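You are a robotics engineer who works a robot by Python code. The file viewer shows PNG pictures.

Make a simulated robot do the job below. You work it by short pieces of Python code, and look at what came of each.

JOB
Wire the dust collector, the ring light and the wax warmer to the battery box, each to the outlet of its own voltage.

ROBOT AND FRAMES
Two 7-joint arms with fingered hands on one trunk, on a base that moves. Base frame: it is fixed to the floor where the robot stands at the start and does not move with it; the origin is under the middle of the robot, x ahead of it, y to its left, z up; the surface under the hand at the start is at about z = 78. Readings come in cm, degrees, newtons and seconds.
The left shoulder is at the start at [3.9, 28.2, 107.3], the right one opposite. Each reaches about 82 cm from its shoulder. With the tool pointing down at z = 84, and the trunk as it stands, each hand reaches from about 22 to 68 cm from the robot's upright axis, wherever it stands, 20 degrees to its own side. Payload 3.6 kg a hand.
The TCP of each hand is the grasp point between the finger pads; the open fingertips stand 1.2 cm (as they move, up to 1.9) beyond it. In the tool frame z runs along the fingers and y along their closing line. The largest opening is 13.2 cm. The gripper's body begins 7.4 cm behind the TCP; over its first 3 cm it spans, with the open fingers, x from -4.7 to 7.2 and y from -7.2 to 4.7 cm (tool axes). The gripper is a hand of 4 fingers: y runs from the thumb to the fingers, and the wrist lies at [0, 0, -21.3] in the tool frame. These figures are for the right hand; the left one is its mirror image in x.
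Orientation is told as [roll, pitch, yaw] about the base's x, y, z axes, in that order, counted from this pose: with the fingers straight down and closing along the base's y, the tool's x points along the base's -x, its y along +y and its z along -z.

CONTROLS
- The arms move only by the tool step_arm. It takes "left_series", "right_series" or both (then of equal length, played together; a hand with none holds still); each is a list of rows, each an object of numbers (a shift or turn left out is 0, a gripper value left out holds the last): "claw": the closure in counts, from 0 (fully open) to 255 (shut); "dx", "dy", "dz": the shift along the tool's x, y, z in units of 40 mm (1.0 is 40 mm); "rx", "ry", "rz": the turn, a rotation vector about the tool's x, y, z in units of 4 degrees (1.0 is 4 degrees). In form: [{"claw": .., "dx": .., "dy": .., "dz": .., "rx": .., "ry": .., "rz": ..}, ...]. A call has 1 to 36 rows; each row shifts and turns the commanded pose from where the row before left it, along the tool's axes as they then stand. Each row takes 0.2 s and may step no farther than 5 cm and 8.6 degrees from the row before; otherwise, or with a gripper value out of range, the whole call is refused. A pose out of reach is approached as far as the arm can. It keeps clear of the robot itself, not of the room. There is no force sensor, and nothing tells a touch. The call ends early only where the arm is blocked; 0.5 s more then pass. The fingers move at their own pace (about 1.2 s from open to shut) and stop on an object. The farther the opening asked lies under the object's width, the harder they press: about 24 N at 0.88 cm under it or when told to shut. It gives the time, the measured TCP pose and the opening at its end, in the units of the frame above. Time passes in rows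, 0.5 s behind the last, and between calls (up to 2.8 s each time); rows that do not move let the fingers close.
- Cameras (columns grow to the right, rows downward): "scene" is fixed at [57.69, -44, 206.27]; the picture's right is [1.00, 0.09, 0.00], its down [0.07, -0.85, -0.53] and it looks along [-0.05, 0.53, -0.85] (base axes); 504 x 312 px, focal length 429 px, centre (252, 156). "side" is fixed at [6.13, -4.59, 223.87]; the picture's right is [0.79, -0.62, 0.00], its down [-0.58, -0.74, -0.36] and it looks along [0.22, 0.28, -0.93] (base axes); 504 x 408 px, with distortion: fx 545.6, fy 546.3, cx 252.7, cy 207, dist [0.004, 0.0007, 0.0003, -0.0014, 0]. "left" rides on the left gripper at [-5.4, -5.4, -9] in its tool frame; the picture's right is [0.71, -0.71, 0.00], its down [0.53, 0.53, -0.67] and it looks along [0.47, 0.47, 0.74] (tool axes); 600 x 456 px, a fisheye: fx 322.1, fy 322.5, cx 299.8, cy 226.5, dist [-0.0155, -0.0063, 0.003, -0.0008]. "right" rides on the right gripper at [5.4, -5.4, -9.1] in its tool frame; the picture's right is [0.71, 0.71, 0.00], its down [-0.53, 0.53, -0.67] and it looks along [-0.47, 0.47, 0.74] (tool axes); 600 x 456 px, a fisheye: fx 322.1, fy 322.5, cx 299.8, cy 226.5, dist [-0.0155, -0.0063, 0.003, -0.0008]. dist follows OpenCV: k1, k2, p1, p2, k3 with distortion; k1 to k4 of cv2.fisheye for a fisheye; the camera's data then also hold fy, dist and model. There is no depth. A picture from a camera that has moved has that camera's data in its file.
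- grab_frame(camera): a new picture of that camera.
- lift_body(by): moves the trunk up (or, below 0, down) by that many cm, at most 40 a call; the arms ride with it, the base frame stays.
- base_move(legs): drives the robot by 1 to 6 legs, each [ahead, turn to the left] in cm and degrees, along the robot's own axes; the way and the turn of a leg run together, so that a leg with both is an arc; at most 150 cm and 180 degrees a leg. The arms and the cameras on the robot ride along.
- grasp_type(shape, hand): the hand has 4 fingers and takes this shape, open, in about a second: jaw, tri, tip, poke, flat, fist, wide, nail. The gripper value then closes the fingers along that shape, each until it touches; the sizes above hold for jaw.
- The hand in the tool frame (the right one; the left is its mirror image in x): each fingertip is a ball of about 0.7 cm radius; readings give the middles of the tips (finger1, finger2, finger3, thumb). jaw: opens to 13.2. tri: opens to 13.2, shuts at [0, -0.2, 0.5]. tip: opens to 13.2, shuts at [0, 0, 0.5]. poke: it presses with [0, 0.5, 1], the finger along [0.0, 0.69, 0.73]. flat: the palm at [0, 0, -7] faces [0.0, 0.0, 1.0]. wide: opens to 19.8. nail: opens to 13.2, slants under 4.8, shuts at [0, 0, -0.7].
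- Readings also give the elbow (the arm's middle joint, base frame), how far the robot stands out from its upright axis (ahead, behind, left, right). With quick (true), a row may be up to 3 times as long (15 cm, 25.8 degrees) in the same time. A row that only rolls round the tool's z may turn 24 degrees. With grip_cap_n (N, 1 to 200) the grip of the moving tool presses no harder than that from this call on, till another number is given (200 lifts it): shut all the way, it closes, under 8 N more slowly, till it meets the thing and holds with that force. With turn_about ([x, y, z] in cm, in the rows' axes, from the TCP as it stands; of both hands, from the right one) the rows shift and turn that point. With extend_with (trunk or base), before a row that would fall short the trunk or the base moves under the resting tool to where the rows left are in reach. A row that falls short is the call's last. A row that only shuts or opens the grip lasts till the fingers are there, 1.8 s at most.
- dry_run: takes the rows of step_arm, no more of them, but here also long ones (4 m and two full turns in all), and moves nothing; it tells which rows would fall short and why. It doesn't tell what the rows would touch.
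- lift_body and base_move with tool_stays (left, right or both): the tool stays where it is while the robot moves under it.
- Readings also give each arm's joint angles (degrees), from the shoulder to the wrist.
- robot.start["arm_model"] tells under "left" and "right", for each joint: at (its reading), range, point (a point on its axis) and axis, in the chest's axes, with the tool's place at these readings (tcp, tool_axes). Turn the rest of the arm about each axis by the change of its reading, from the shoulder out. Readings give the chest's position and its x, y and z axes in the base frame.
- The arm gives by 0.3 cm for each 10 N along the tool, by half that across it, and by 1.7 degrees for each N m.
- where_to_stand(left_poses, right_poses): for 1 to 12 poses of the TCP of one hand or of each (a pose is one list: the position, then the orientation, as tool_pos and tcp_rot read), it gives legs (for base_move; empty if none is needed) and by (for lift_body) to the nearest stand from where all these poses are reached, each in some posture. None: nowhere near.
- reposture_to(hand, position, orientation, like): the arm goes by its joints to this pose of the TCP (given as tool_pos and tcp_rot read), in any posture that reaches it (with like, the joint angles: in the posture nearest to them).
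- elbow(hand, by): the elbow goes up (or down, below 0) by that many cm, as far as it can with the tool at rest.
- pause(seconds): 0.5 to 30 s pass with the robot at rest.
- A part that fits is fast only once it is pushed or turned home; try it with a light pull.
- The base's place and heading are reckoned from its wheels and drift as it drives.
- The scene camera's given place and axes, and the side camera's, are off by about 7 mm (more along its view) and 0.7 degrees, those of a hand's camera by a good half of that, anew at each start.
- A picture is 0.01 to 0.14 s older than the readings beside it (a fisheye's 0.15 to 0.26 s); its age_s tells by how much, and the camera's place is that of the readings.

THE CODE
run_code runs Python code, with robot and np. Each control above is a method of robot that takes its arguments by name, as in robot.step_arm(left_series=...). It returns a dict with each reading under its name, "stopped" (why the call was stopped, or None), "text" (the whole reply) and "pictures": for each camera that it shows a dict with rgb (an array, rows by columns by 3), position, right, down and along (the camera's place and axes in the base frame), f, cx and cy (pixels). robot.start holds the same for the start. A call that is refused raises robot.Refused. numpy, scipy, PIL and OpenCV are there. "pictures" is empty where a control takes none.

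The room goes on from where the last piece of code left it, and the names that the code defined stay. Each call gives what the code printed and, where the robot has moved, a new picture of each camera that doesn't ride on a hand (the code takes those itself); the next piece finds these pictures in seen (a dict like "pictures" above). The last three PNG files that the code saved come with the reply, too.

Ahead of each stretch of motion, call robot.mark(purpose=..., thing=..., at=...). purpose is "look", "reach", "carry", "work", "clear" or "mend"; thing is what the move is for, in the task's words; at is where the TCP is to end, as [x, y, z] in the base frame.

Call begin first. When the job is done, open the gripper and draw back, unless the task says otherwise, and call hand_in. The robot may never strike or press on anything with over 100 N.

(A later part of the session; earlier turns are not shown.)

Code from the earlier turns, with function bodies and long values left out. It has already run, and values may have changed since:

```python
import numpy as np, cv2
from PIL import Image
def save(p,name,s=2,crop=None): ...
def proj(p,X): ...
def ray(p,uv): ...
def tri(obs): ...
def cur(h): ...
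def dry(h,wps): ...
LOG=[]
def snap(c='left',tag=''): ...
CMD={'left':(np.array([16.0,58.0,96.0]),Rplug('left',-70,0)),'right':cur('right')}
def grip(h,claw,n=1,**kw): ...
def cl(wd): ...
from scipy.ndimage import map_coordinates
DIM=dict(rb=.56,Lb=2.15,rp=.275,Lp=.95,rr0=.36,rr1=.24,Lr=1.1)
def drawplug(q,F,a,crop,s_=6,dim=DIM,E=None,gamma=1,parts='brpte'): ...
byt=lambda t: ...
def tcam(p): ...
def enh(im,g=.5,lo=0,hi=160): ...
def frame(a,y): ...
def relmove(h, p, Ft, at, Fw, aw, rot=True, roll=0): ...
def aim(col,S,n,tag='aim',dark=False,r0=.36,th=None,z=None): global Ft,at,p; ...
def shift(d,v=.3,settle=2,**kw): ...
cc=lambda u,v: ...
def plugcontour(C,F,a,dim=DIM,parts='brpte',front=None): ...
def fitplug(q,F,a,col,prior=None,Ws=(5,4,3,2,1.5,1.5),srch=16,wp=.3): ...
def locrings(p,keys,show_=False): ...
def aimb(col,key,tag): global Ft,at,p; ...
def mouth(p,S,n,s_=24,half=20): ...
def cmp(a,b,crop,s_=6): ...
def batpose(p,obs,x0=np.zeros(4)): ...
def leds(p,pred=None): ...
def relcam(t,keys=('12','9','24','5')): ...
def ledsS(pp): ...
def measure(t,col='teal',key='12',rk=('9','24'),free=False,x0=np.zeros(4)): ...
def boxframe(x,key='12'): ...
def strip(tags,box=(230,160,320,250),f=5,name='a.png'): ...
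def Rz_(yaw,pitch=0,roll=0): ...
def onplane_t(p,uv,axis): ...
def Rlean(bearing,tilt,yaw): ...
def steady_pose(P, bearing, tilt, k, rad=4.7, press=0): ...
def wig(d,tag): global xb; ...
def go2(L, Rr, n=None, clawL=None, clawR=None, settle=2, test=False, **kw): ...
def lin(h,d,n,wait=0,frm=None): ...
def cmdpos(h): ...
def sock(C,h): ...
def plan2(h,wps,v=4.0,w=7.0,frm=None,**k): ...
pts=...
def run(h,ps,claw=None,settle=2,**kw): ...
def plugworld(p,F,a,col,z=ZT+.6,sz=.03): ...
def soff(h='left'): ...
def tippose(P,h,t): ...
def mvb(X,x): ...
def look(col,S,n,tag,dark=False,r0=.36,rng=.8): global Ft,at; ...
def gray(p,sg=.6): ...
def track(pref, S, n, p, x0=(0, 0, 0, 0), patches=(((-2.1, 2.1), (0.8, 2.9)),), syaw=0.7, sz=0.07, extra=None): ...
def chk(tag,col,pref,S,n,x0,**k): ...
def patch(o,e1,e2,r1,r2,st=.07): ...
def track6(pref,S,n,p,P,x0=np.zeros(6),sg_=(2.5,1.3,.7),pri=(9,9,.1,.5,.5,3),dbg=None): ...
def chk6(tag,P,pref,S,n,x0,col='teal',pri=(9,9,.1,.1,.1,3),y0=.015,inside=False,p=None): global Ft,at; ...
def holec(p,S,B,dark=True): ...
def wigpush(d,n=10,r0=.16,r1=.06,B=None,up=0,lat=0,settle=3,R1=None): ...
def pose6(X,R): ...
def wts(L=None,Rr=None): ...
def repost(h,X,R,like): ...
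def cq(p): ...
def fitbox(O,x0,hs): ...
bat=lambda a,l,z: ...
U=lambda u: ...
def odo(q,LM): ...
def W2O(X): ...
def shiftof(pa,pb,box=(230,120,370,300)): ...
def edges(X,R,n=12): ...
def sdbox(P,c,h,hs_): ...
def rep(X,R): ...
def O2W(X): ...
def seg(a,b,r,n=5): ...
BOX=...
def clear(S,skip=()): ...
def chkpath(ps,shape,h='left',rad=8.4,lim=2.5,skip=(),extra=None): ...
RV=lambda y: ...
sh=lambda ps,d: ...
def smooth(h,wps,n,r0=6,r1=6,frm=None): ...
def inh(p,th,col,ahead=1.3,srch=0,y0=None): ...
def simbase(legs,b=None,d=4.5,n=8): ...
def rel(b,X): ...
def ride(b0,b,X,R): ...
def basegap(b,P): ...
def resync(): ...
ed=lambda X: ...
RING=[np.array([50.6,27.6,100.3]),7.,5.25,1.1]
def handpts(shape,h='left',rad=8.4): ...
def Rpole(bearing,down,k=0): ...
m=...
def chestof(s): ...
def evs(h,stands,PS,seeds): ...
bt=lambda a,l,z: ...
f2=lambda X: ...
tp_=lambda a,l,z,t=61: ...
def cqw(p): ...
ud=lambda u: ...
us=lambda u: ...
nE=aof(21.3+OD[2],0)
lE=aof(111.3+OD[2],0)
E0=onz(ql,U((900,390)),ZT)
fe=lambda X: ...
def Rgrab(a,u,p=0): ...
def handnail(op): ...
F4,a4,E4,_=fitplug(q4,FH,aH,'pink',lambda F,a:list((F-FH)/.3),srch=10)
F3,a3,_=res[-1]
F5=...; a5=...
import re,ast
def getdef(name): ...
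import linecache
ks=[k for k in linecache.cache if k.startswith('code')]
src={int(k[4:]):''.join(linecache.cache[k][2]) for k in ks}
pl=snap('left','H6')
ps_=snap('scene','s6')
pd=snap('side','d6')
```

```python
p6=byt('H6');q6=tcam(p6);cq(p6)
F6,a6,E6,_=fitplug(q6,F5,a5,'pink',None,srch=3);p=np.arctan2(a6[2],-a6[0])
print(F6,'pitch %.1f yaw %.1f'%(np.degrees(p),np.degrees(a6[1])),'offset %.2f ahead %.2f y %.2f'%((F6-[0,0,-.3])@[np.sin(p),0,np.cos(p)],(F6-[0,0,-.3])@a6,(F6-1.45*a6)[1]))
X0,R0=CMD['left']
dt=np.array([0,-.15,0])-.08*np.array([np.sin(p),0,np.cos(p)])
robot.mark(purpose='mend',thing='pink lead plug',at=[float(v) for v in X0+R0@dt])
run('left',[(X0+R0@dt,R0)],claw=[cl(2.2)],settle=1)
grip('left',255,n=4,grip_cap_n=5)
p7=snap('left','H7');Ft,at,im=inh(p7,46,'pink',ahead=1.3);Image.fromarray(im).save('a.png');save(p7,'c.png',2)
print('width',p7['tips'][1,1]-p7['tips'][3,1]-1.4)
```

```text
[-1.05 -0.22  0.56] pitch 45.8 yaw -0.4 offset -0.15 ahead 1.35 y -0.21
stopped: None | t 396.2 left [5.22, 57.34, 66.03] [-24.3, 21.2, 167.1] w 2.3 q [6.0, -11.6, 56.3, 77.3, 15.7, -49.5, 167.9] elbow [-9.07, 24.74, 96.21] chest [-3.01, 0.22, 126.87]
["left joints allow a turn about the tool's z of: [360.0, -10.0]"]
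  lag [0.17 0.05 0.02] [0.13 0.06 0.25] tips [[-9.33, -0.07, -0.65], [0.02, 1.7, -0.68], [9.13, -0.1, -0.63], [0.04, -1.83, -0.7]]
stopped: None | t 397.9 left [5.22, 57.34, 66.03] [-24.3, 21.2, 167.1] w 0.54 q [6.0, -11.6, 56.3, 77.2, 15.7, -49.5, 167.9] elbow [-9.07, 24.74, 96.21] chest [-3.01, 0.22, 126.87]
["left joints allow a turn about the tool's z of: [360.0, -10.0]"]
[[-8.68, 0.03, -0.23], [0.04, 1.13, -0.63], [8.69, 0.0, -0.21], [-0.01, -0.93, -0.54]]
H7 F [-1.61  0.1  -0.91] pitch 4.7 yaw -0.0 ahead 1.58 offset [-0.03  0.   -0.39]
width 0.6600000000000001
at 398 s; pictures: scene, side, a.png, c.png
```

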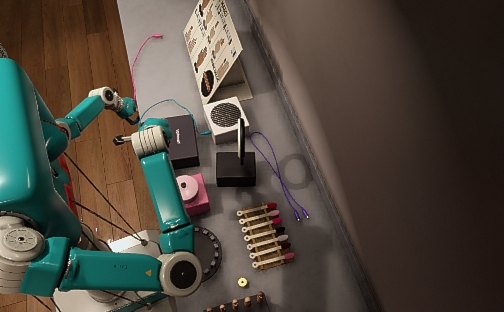

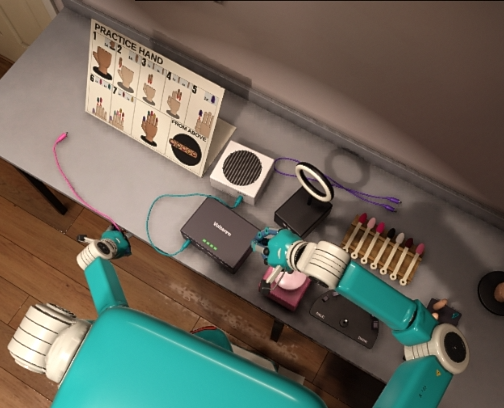

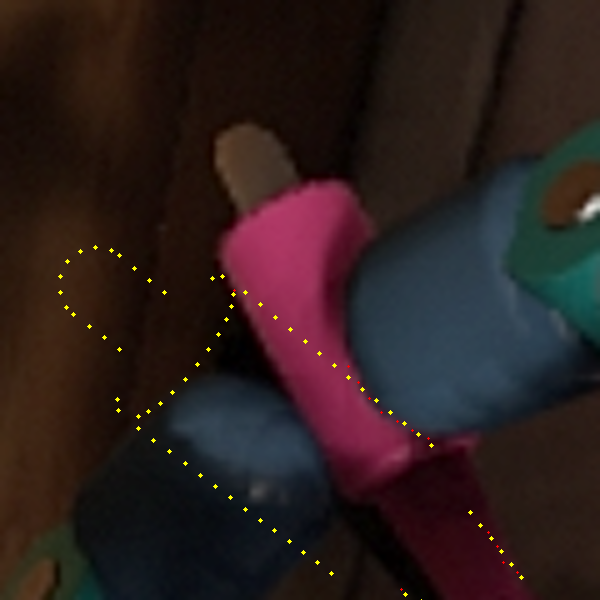

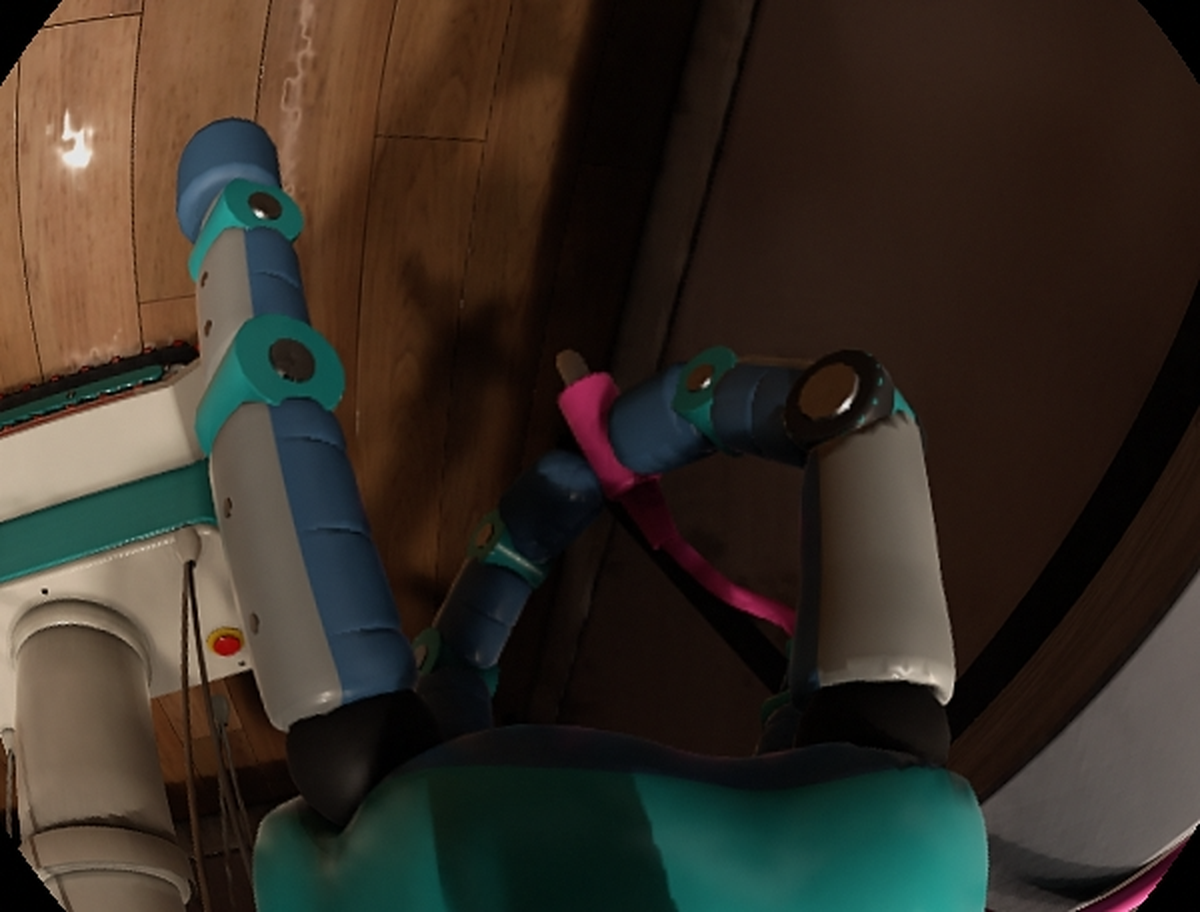

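```python
def fith(p,F,a,col='pink',srch=6,pri=True):
    q=tcam(p);cq(p);yc=(p['tips'][1,1]+p['tips'][3,1])/2
    pr=(lambda F,a:[((F-1.4*a)[1]-yc)/.06,np.degrees(a[1])/1.5]*2) if pri else None
    F,a,E,_=fitplug(q,np.array(F,float),np.array(a,float),col,pr,srch=srch);th=np.arctan2(a[2],-a[0]);c=F-[0,0,-.3]
    print(p['tag'],'F',F,'pitch %.1f yaw %.1f offset %.2f ahead %.2f y %.2f width %.2f score %.0f'%(np.degrees(th),np.degrees(a[1]),c@[np.sin(th),0,np.cos(th)],c@a,(F-1.4*a)[1],p['tips'][1,1]-p['tips'][3,1]-1.4,E[2].sum()))
    return F,a,drawplug(q,F,a,(235,150,365,290),5,DIM,E,gamma=.6)
F7,a7,im=fith(p7,F6+[0,.25,0],a6);F7b,a7b,im2=fith(p7,F6+[0,.25,0],a6,pri=False)
Image.fromarray(np.hstack([im,im2])).save('a.png')
for l in LOG:
    if l.get('cam')=='left' and l['tag'] and any(k in l['tag'] for k in('closed','18N','pivot')): print(l['tag'],l['tips'][[1,3]].tolist(),round(l['tips'][1,1]-l['tips'][3,1]-1.4,2))
```

```text
H7 F [-0.64  0.07  1.4 ] pitch 49.7 yaw -0.7 offset 0.61 ahead 1.71 y 0.09 width 0.66 score 42
H7 F [-0.83 -0.15  1.  ] pitch 48.4 yaw -1.1 offset 0.24 ahead 1.53 y -0.13 width 0.66 score 41
pivot20 [[0.0, 1.27, 0.51], [0.04, -1.01, 0.51]] 0.88
pivot52 [[0.0, 1.19, 0.52], [0.06, -0.87, 0.57]] 0.66
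pivot52 firm [[0.05, 0.9, 0.27], [-0.06, -0.42, 0.34]] -0.08
regrip closed [[-0.03, 0.95, 0.5], [-0.02, -1.16, 0.45]] 0.71
nail closed [[-0.01, 1.1, -0.85], [-0.06, -1.15, -0.79]] 0.85
A 18N [[-0.01, 0.95, -0.69], [0.03, -1.04, -0.81]] 0.59
B closed [[-0.04, 1.24, -0.72], [0.03, -1.23, -0.68]] 1.07
B pivot [[-0.02, 0.9, -0.72], [0.03, -0.95, -0.81]] 0.45
B 18N [[-0.02, 0.9, -0.72], [-0.02, -1.01, -0.83]] 0.51
P1 closed [[0.07, 1.17, -0.83], [-0.01, -1.16, -0.81]] 0.93
P1 pivot [[0.05, 0.55, -0.66], [0.08, -0.46, -0.66]] -0.39
F closed [[-0.05, 1.05, -0.78], [-0.04, -1.06, -0.77]] 0.71
F 18N [[0.03, 1.02, -0.83], [-0.07, -0.77, -0.74]] 0.39
F 18Nb [[0.02, 0.37, -0.39], [0.05, -0.59, -0.43]] -0.44
at 398 s; pictures: a.png
```

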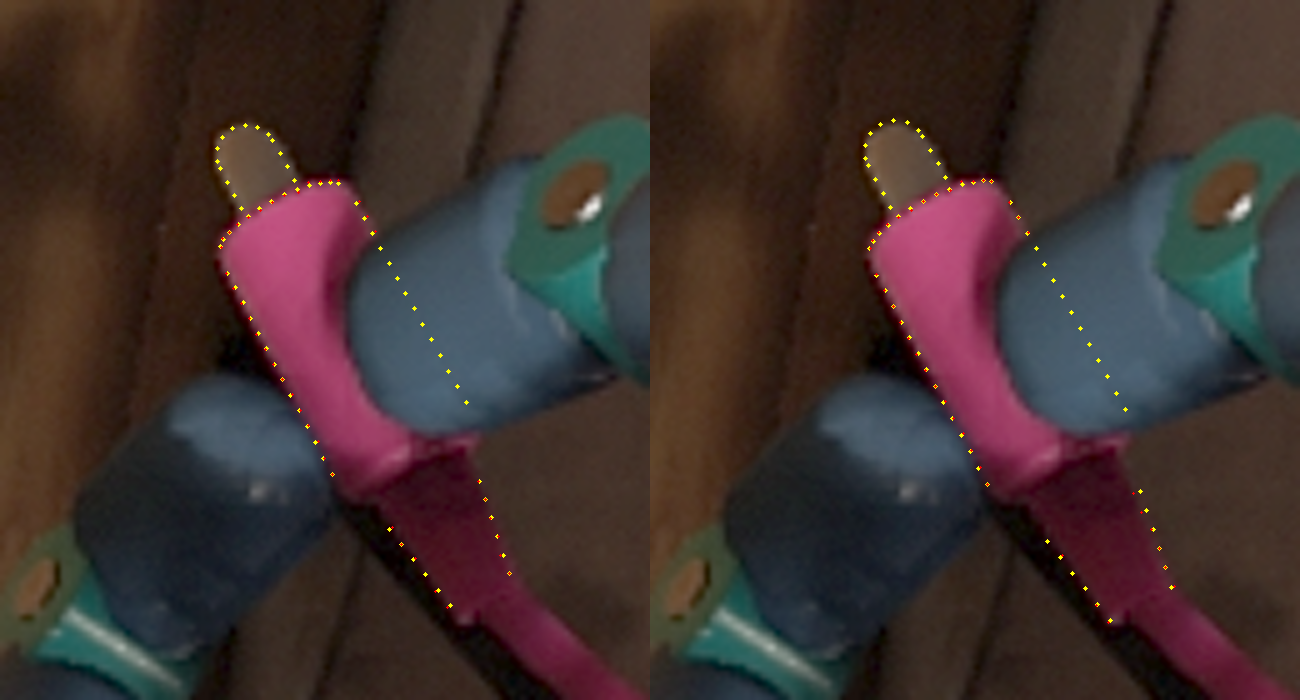

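```python
obs={}
for t,(F_,a_) in {'H3':(F3,a3),'H4':(F4,a4)}.items():
    q=cqw(byt(t));obs[t]=(q,F_,a_)
for t,(F_,a_) in {'H5':(F5,a5),'H6':(F6,a6)}.items():
    p=byt(t);q=cqw(p);tp,tR=p['pose'];obs[t]=(q,tp+tR@F_,tR@a_)
tp,tR=byt('H6')['pose']
for pair in (('H3','H6'),('H4','H6'),('H3','H4'),('H3','H4','H6')):
    o=[]
    for s in (0,2.3):
        X,e=tri([(obs[t][0],proj(obs[t][0],obs[t][1]-s*obs[t][2])[0]) for t in pair]);o.append((tR.T@(X-tp)).round(2).tolist());o.append(np.round(np.abs(e).max(),2))
    print(pair,o)
print([ (t,byt(t)['pose'][0].round(2).tolist()) for t in('H3','H4','H5','H6','H7')])
# compare with earlier good/bad grips
def strip2(tags,box=(245,150,345,270),f=4):
    return np.hstack([cv2.resize(enh(byt(t)['rgb'][box[1]:box[3],box[0]:box[2]],.6,0,200),None,fx=f,fy=f,interpolation=cv2.INTER_CUBIC) for t in tags])
Image.fromarray(np.vstack([strip2(['H6','H7','B closed','B pivot']),strip2(['B 18N','A 18N','F closed','F 18N'])])).save('a.png')
```

```text
('H3', 'H6') [[-0.62, 0.25, 1.41], np.float64(0.2), [1.1, 0.32, -0.28], np.float64(1.3)]
('H4', 'H6') [[-0.67, 0.2, 1.3], np.float64(0.4), [1.45, 0.56, 0.06], np.float64(0.3)]
('H3', 'H4') [[-0.61, 0.25, 1.38], np.float64(0.2), [0.67, 0.15, -0.79], np.float64(0.6)]
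('H3', 'H4', 'H6') [[-0.63, 0.24, 1.37], np.float64(0.4), [1.09, 0.33, -0.3], np.float64(1.6)]
[('H3', [-4.09, 55.27, 71.7]), ('H4', [2.9, 56.16, 65.88]), ('H5', [5.15, 57.22, 65.97]), ('H6', [5.15, 57.22, 65.97]), ('H7', [5.19, 57.31, 66.02])]
at 398 s; pictures: a.png
```

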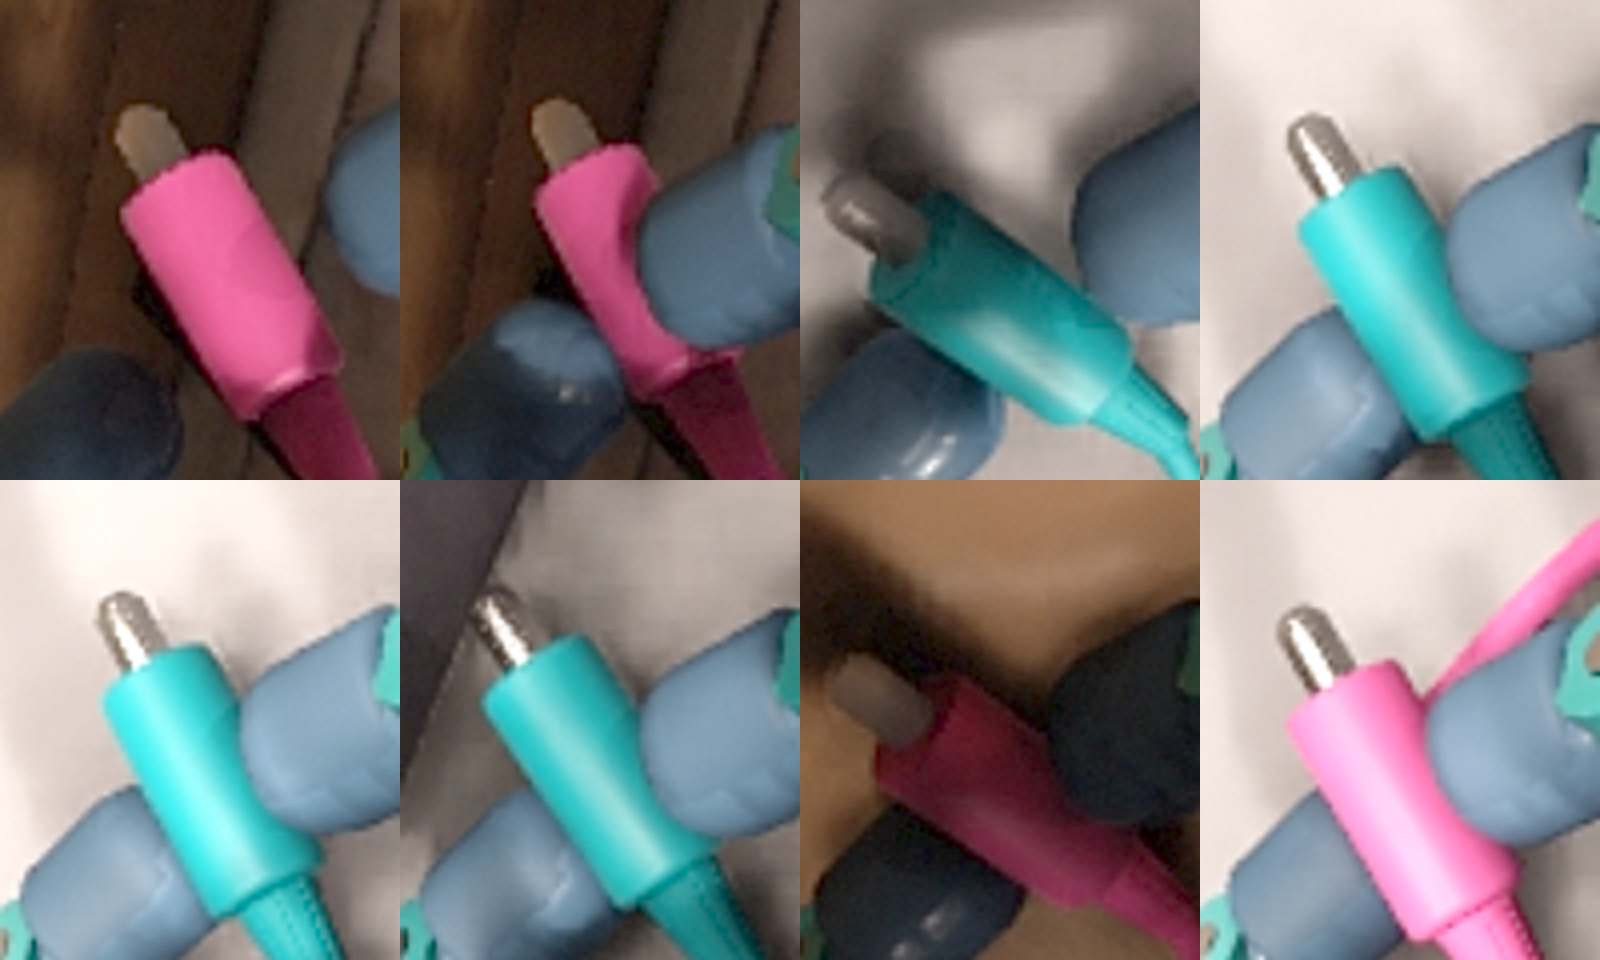

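```python
X0,R0=CMD['left'];dt=np.array([.27,.22,.6]);print(R0@dt)
H=handnail(2.6)
for X in (X0,X0+R0@dt): print(clear(np.c_[X+H[:,:3]@R0.T,H[:,3]])['table'])
t=dry('left',[(cur('left')[0]+R0@dt,R0)]);print(t[:60]);assert 'every' in t
run('left',[(X0,R0),(X0,R0),(X0+R0@dt*.5,R0),(X0+R0@dt,R0)],claw=[cl(2.2)]*4,settle=3)
p8=snap('left','H8');q8=cqw(p8);tp,tR=p8['pose'];t6,R6=byt('H6')['pose']
Fw=t6+R6@[-.63,.24,1.37];F8=tR.T@(Fw-tp);print('predicted',F8)
F8f,a8,E8,_=fitplug(tcam(p8),F8,a7,'pink',lambda F,a:list((F-F8)/.03*1)[2:]*3,srch=6);th=np.arctan2(a8[2],-a8[0]);c=F8f-[0,0,-.3]
print(F8f,'pitch %.1f yaw %.1f offset %.2f ahead %.2f y %.2f'%(np.degrees(th),np.degrees(a8[1]),c@[np.sin(th),0,np.cos(th)],c@a8,(F8f-1.4*a8)[1]))
Image.fromarray(drawplug(tcam(p8),F8f,a8,(235,150,365,290),6,DIM,E8,gamma=.6)).save('a.png')
```

```text
[ 0.48 -0.07 -0.5 ]
0.7005332818935661
0.27935480040917793
every row is in reach
left fingertips at the last pose, as n
stopped: None | t 400.3 left [5.54, 57.28, 65.47] [-24.3, 21.1, 167.1] w 2.28 q [7.6, -12.0, 58.3, 75.7, 15.1, -48.6, 166.3] elbow [-8.19, 24.97, 96.17] chest [-3.0, 0.23, 126.84]
["left joints allow a turn about the tool's z of: [360.0, -10.0]"]
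  lag [ 0.01  0.05 -0.05] [0.15 0.16 0.25] tips [[-9.71, -0.03, -0.91], [0.0, 1.79, -0.67], [9.43, -0.05, -0.78], [0.01, -1.77, -0.7]]
predicted [-0.76  0.13  0.79]
[-0.66  0.02  0.79] pitch 44.8 yaw -8.9 offset 0.31 ahead 1.21 y 0.24
at 400 s; pictures: scene, side, a.png
```

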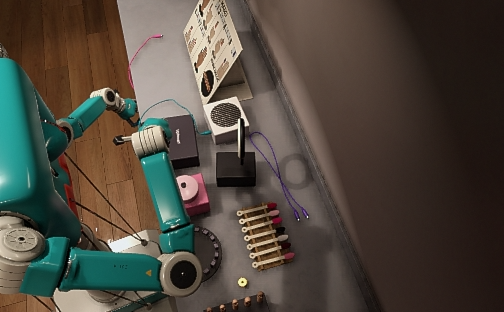

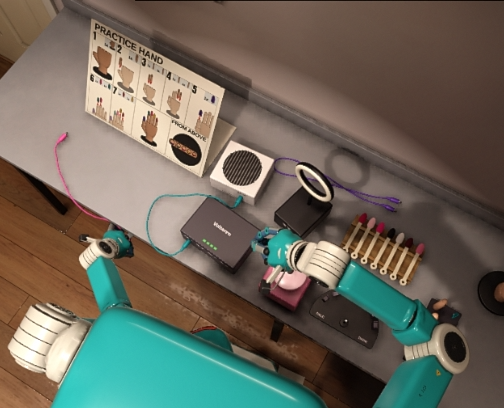

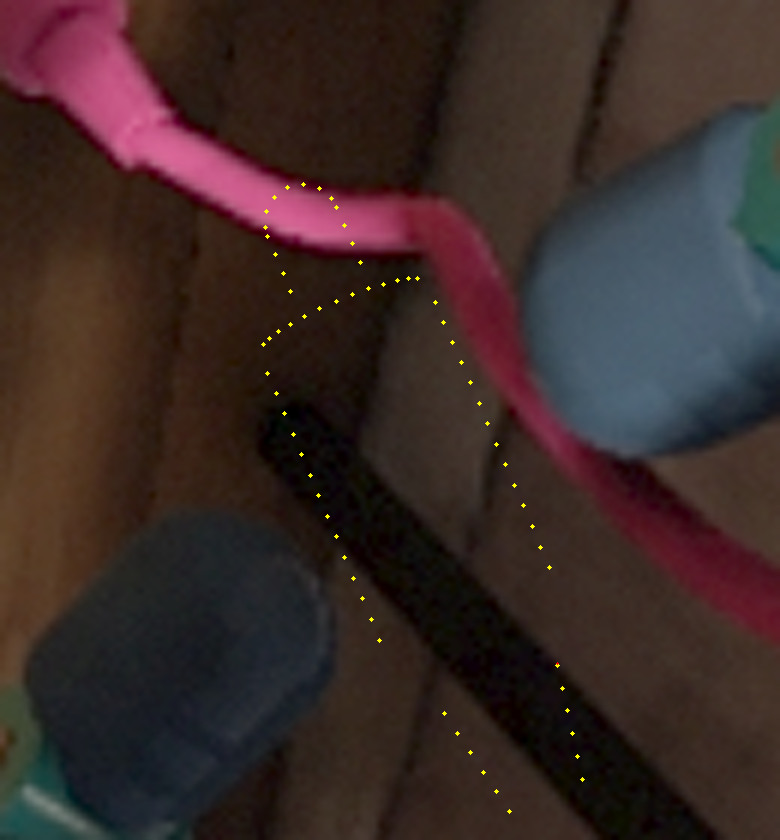

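```python
p9=snap('left','H9');ps_=snap('scene','s9');pd=snap('side','d9');save(p9,'c.png',2);save(ps_,'a.png',8,(80,20,200,150));save(pd,'b.png',7,(30,120,180,270))
```

```text
at 400 s; pictures: c.png, a.png, b.png
```

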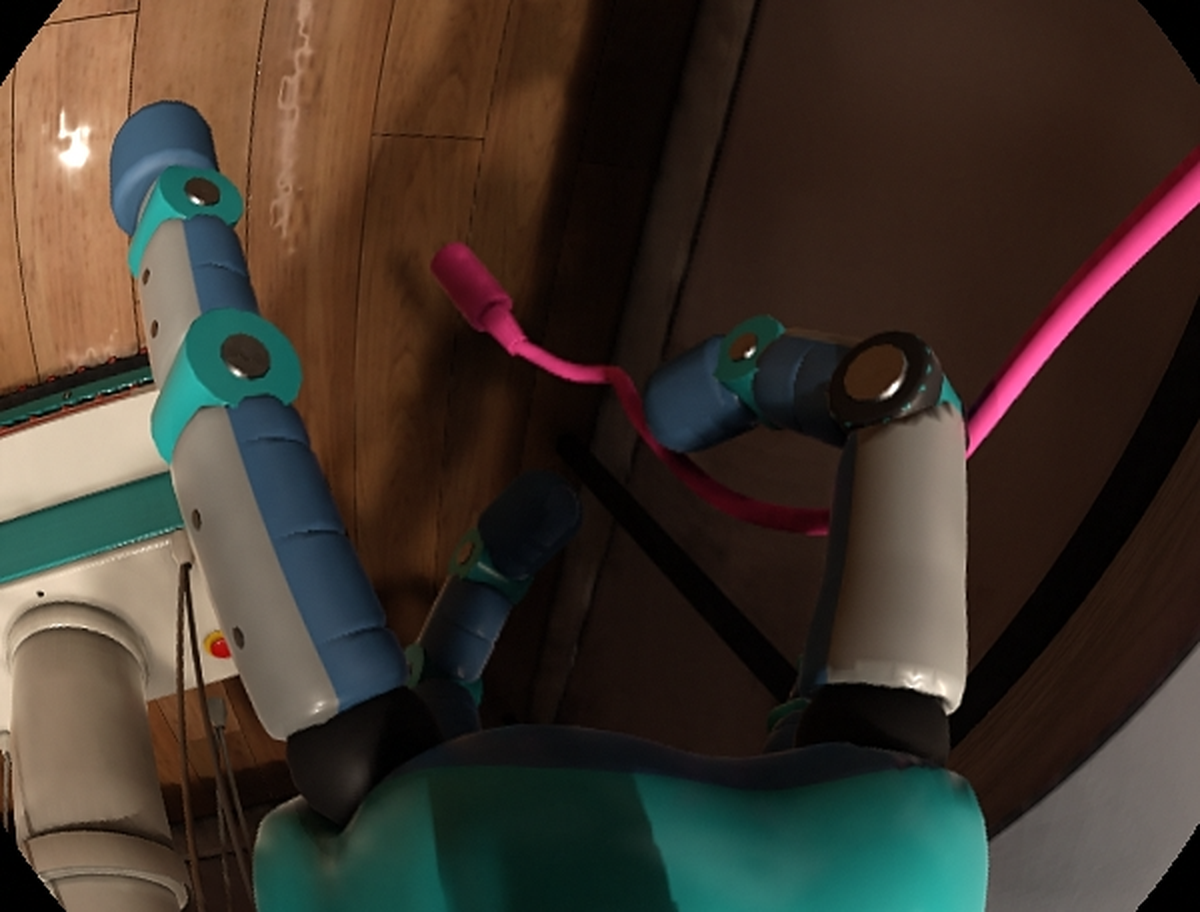

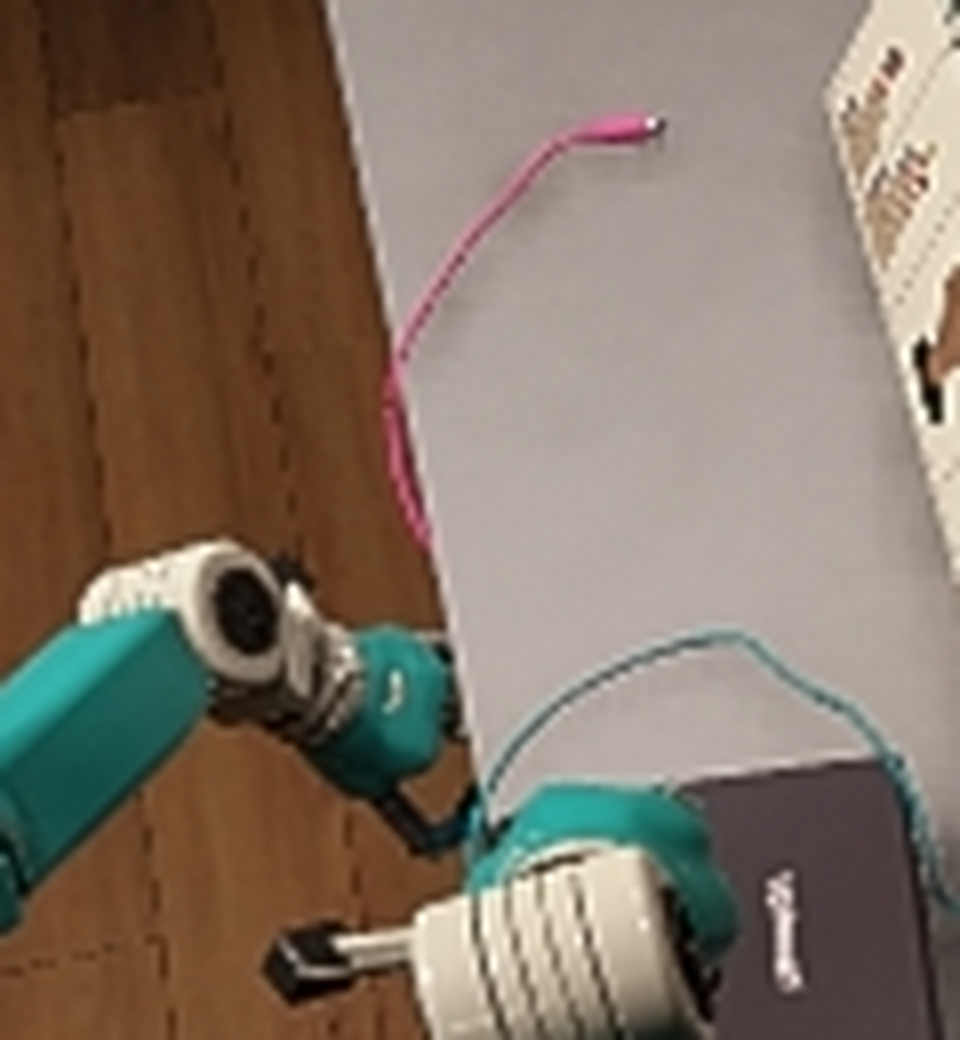

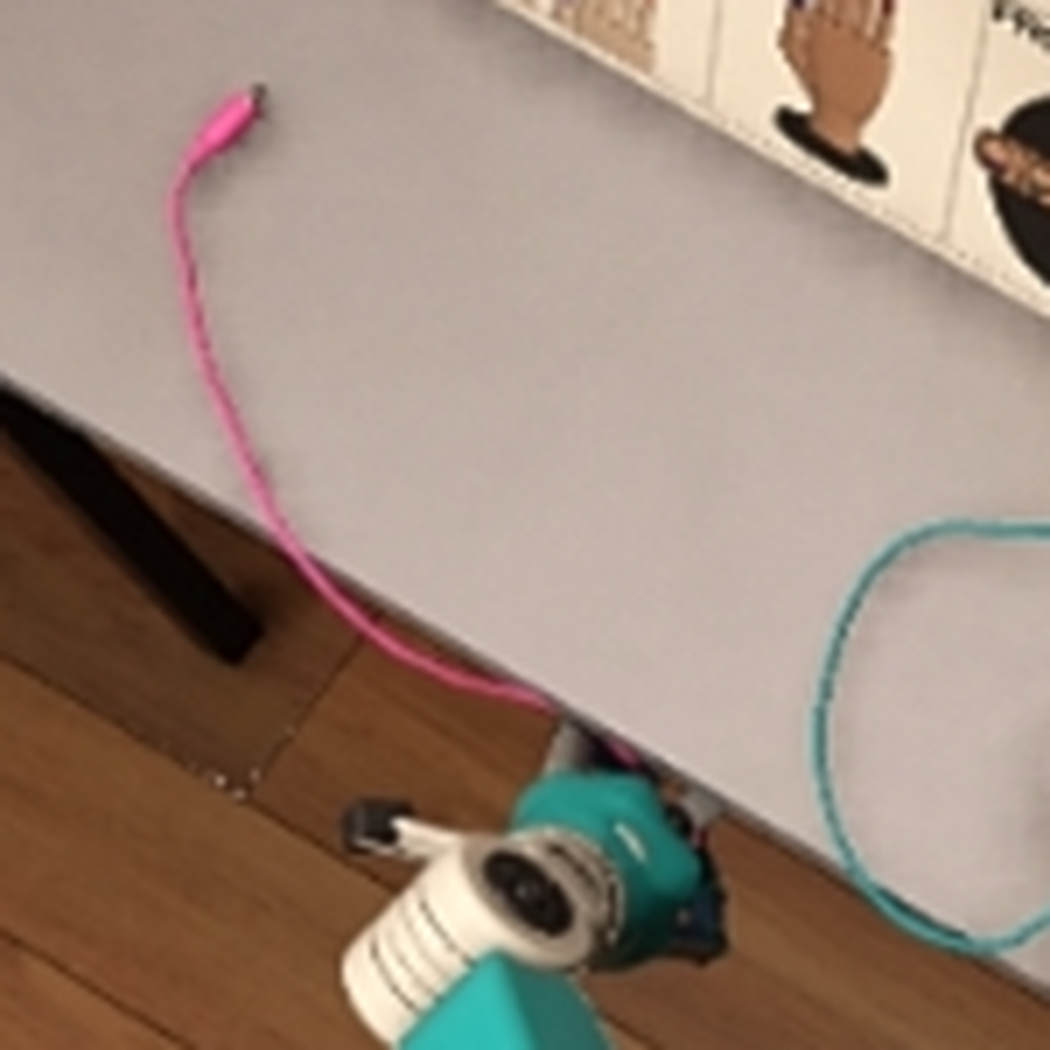

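```python
save(enh(p9['rgb'],.6,0,200),'a.png',6,(200,110,440,290))
tp,tR=p9['pose'];print('up in tool',tR[2],'nE in tool',tR.T@nE,'lE in tool',tR.T@lE)
q=tcam(p9);im=p9['rgb'].astype(float);m=im[...,0]-im[...,1]*1.6
from scipy.ndimage import map_coordinates
pts=np.array([(530,352),(560,368),(590,375),(628,392),(636,412),(700,484),(730,503),(770,515),(810,521),(990,422),(1030,360),(1080,292),(1140,228),(1180,188)])/2
for i,u in enumerate(pts):
    j0,j1=max(i-1,0),min(i+1,len(pts)-1)
    if i in(2,4,8): j1=i
    if i in(3,5,9): j0=i
    t=pts[j1]-pts[j0];t/=np.linalg.norm(t);n=np.array([-t[1],t[0]]);s=np.arange(-13,13,.1)
    v=np.mean([map_coordinates(m,[u[1]+s*n[1]+k*t[1],u[0]+s*n[0]+k*t[0]],order=1) for k in(-1.5,0,1.5)],0)
    bg=min(v[:15].mean(),v[-15:].mean());ok=v>bg+.45*(v.max()-bg);a,b=s[ok][0],s[ok][-1]
    r0,r1=ray(q,u+a*n),ray(q,u+b*n);r0=np.ravel(r0);r1=np.ravel(r1);an=np.arccos(r0@r1/np.linalg.norm(r0)/np.linalg.norm(r1));d=(r0+r1)/np.linalg.norm(r0+r1)
    print(u*2,'w px %.1f'%(b-a),'dist(0.4) %.1f'%(.4/an),(q['position']+d*.4/an).round(2),'| at x=0',(q['position']+d*(-q['position'][0]/d[0])).round(2))
print(DIM)
```

```text
Traceback (most recent call last):
  File "code235", line 2, in <module>
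    tp,tR=p9['pose'];print('up in tool',tR[2],'nE in tool',tR.T@nE,'lE in tool',tR.T@lE)
          ~~^^^^^^^^
KeyError: 'pose'
at 400 s; pictures: a.png
```

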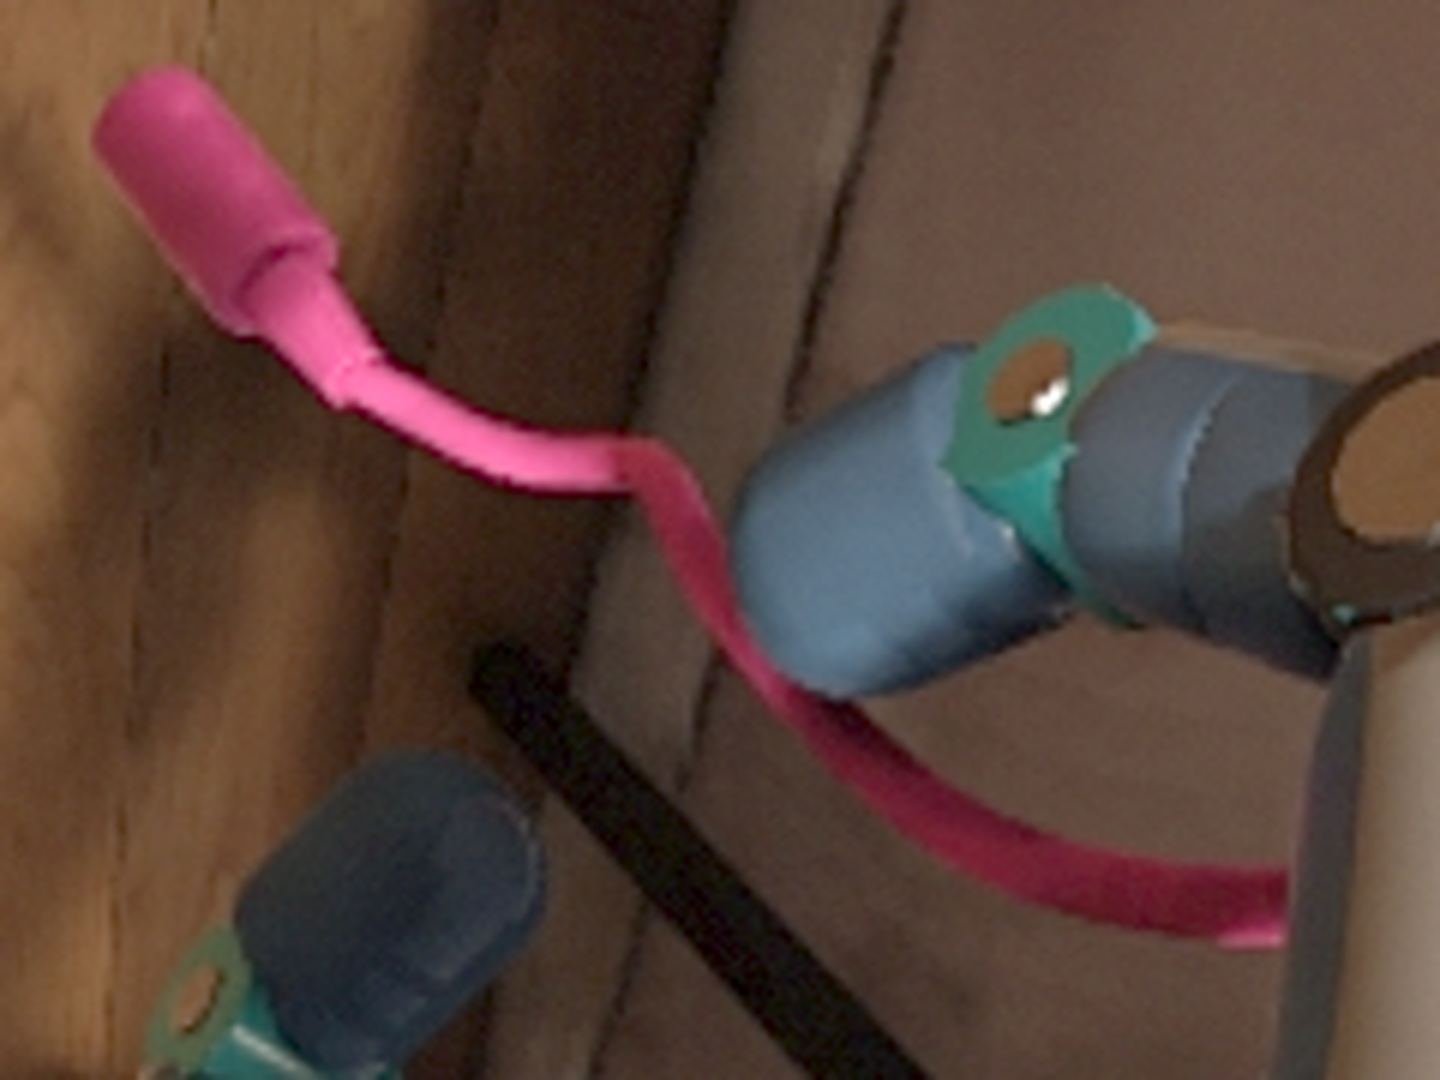

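```python
cq(p9);tp,tR=p9['pose'];print('up in tool',tR[2],'nE in tool',tR.T@nE,'lE in tool',tR.T@lE)
q=tcam(p9);im=p9['rgb'].astype(float);m=im[...,0]-im[...,1]*1.6
from scipy.ndimage import map_coordinates
pts=np.array([(530,352),(560,368),(590,375),(628,392),(636,412),(700,484),(730,503),(770,515),(810,521),(990,422),(1030,360),(1080,292),(1140,228),(1180,188)])/2
for i,u in enumerate(pts):
    j0,j1=max(i-1,0),min(i+1,len(pts)-1)
    if i in(2,4,8): j1=i
    if i in(3,5,9): j0=i
    t=pts[j1]-pts[j0];t/=np.linalg.norm(t);n=np.array([-t[1],t[0]]);s=np.arange(-13,13,.1)
    v=np.mean([map_coordinates(m,[u[1]+s*n[1]+k*t[1],u[0]+s*n[0]+k*t[0]],order=1) for k in(-1.5,0,1.5)],0)
    bg=min(v[:15].mean(),v[-15:].mean());ok=v>bg+.45*(v.max()-bg);a,b=s[ok][0],s[ok][-1]
    r0,r1=ray(q,u+a*n),ray(q,u+b*n);r0=np.ravel(r0);r1=np.ravel(r1);an=np.arccos(r0@r1/np.linalg.norm(r0)/np.linalg.norm(r1));d=(r0+r1)/np.linalg.norm(r0+r1)
    print(u*2,'w px %.1f'%(b-a),'dist(0.4) %.1f'%(.4/an),(q['position']+d*.4/an).round(2),'| at x=0',(q['position']+d*(-q['position'][0]/d[0])).round(2))
print(DIM)
Fg=q['position']+np.ravel(ray(q,np.array([222.,125])))*17
for a0 in ([-.5,-.1,.85],):
    a0=np.array(a0)/np.linalg.norm(a0);F9,a9,E9,_=fitplug(q,Fg,a0,'pink',None,srch=10);print(F9,a9,np.linalg.norm(F9-q['position']),'relief end',F9-3.55*a9,'world el',np.degrees(np.arcsin((tR@a9)[2])))
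Image.fromarray(drawplug(q,F9,a9,(200,105,300,205),8,DIM,E9,gamma=.6)).save('a.png')
```

```text
up in tool [ 0.36 -0.38 -0.85] nE in tool [ 0.76 -0.4   0.51] lE in tool [-0.53 -0.83  0.15]
[530. 352.] w px 8.4 dist(0.4) 15.4 [-1.23  1.31  3.54] | at x=0 [0.   3.14 6.87]
[560. 368.] w px 8.4 dist(0.4) 15.4 [-0.49  1.05  3.34] | at x=0 [0.   1.65 4.46]
[590. 375.] w px 8.5 dist(0.4) 15.2 [0.04 0.55 3.11] | at x=0 [0.   0.52 3.03]
[628. 392.] w px 11.1 dist(0.4) 11.6 [-0.72 -1.19 -0.01] | at x=0 [ 0.   -0.57  1.26]
[636. 412.] w px 11.1 dist(0.4) 11.6 [-0.43 -1.07 -0.25] | at x=0 [ 0.   -0.7   0.46]
[700. 484.] w px 10.8 dist(0.4) 12.0 [ 1.25 -1.16 -0.92] | at x=0 [ 0.   -1.96 -2.38]
[730. 503.] w px 11.2 dist(0.4) 11.6 [ 1.51 -1.56 -1.51] | at x=0 [ 0.   -2.41 -3.09]
[770. 515.] w px 12.3 dist(0.4) 10.6 [ 1.35 -2.35 -2.43] | at x=0 [-0.   -2.98 -3.7 ]
[810. 521.] w px 13.4 dist(0.4) 9.8 [ 1.16 -3.06 -3.16] | at x=0 [ 0.   -3.5  -4.16]
[990. 422.] w px 11.4 dist(0.4) 11.4 [ 2.73 -6.15 -1.99] | at x=0 [ 0.   -6.03 -4.29]
[1030.  360.] w px 13.5 dist(0.4) 9.8 [ 1.2  -7.13 -2.82] | at x=0 [ 0.  -6.9 -3.9]
[1080.  292.] w px 16.8 dist(0.4) 8.1 [-0.33 -7.91 -3.91] | at x=0 [ 0.   -8.04 -3.58]
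[1140.  228.] w px 18.5 dist(0.4) 7.7 [-0.98 -8.79 -4.35] | at x=0 [ 0.   -9.39 -3.37]
[1180.  188.] w px 19.3 dist(0.4) 7.5 [-1.31 -9.36 -4.6 ] | at x=0 [  0.   -10.37  -3.27]
{'rb': 0.6, 'Lb': 2.3, 'rp': 0.25, 'Lp': 0.96, 'rr0': 0.43, 'rr1': 0.26, 'Lr': 1.25}
[-3.75  2.05  6.17] [-0.59  0.21  0.78] 17.482426881819656 relief end [-1.66  1.31  3.4 ] world el -73.04365149873274
at 400 s; pictures: a.png
```

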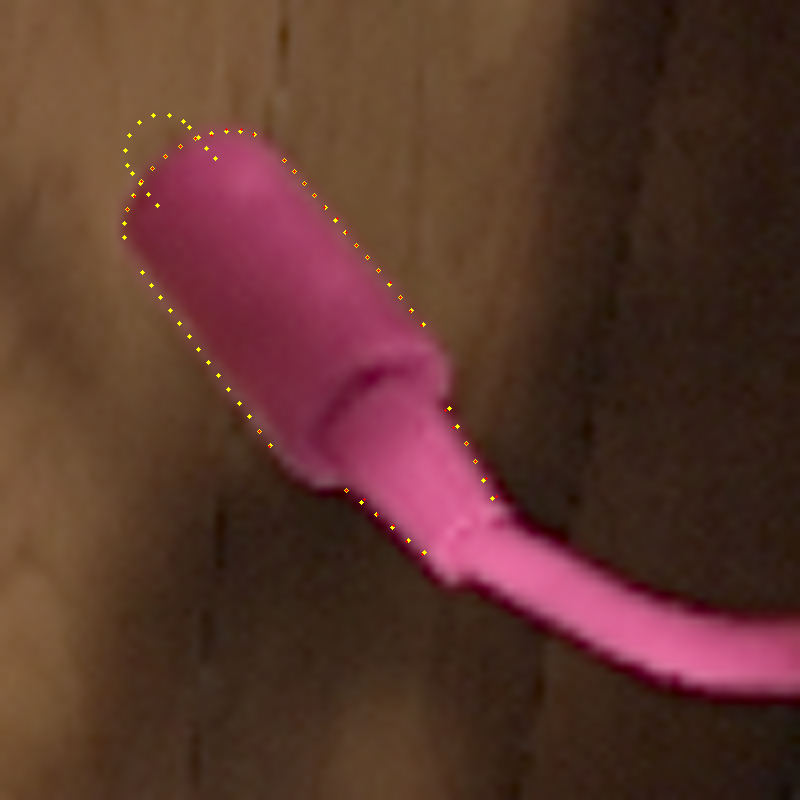

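```python
X0,R0=CMD['left'];robot.mark(purpose='mend',thing='pink lead cord',at=[float(v) for v in X0])
d=R0@[0,-.5,0]-.25*nE+[0,0,-.25]
run('left',[(X0+d*f,R0) for f in(.33,.66,1)],claw=[cl(1.85),cl(1.45),cl(1.0)],settle=3)
pa=snap('left','H10');save(enh(pa['rgb'],.6,0,200),'a.png',6,(200,110,440,290))
```

```text
stopped: None | t 402.1 left [5.21, 57.71, 65.3] [-24.3, 21.2, 167.1] w 1.04 q [7.7, -11.3, 58.4, 74.8, 15.5, -48.4, 166.1] elbow [-8.55, 25.18, 96.18] chest [-3.01, 0.22, 126.84]
["left joints allow a turn about the tool's z of: [360.0, -10.0]"]
  lag [-0.12  0.12 -0.16] [0.13 0.06 0.25] tips [[-9.43, 0.08, -0.75], [0.03, 1.18, -0.75], [9.58, 0.07, -0.92], [-0.02, -1.16, -0.7]]
at 402 s; pictures: scene, side, a.png
```

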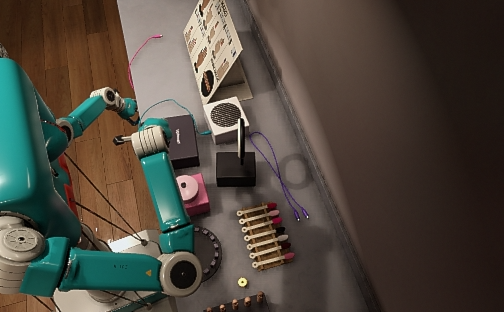

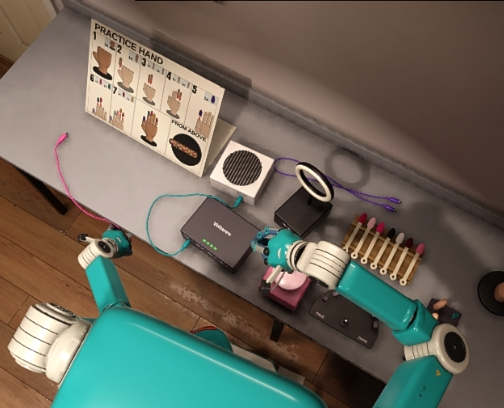

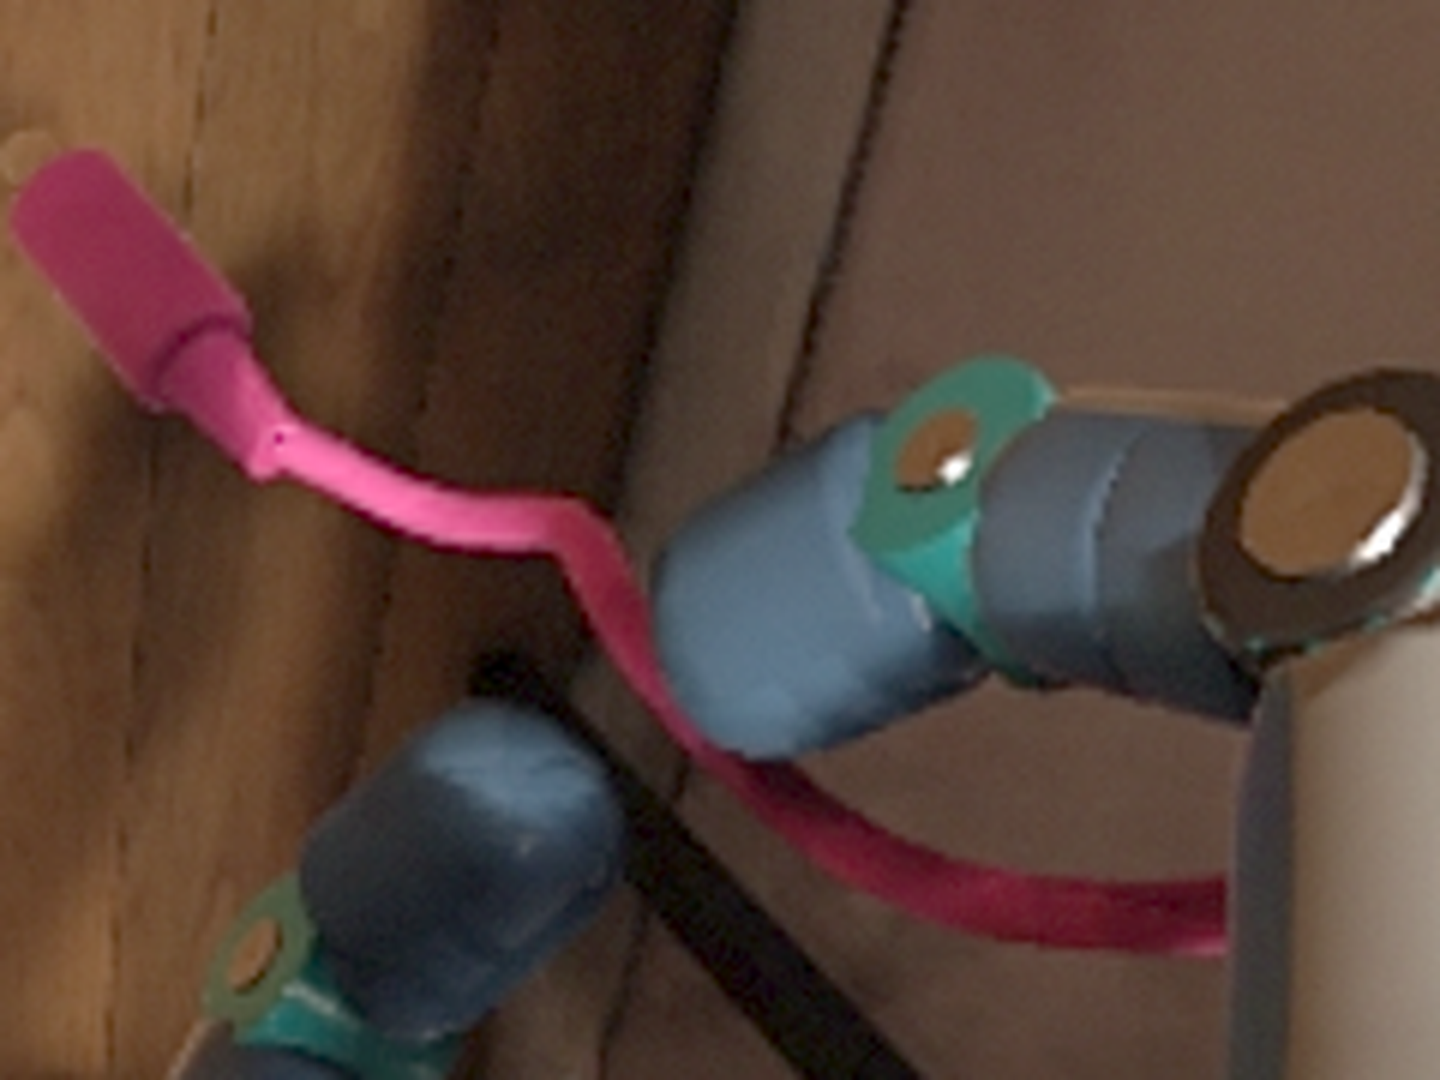

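```python
grip('left',255,n=3,grip_cap_n=5)
pa=snap('left','H11');save(enh(pa['rgb'],.6,0,200),'a.png',6,(200,110,440,290))
```

```text
stopped: None | t 403.4 left [5.21, 57.7, 65.3] [-24.3, 21.2, 167.1] w 0.01 q [7.7, -11.3, 58.4, 74.8, 15.5, -48.4, 166.1] elbow [-8.55, 25.18, 96.18] chest [-3.01, 0.22, 126.84]
["left joints allow a turn about the tool's z of: [360.0, -10.0]"]
[[-8.65, 0.06, -0.27], [0.04, 0.55, -0.41], [9.1, 0.02, -0.44], [0.05, -0.5, -0.38]]
at 404 s; pictures: scene, side, a.png
```

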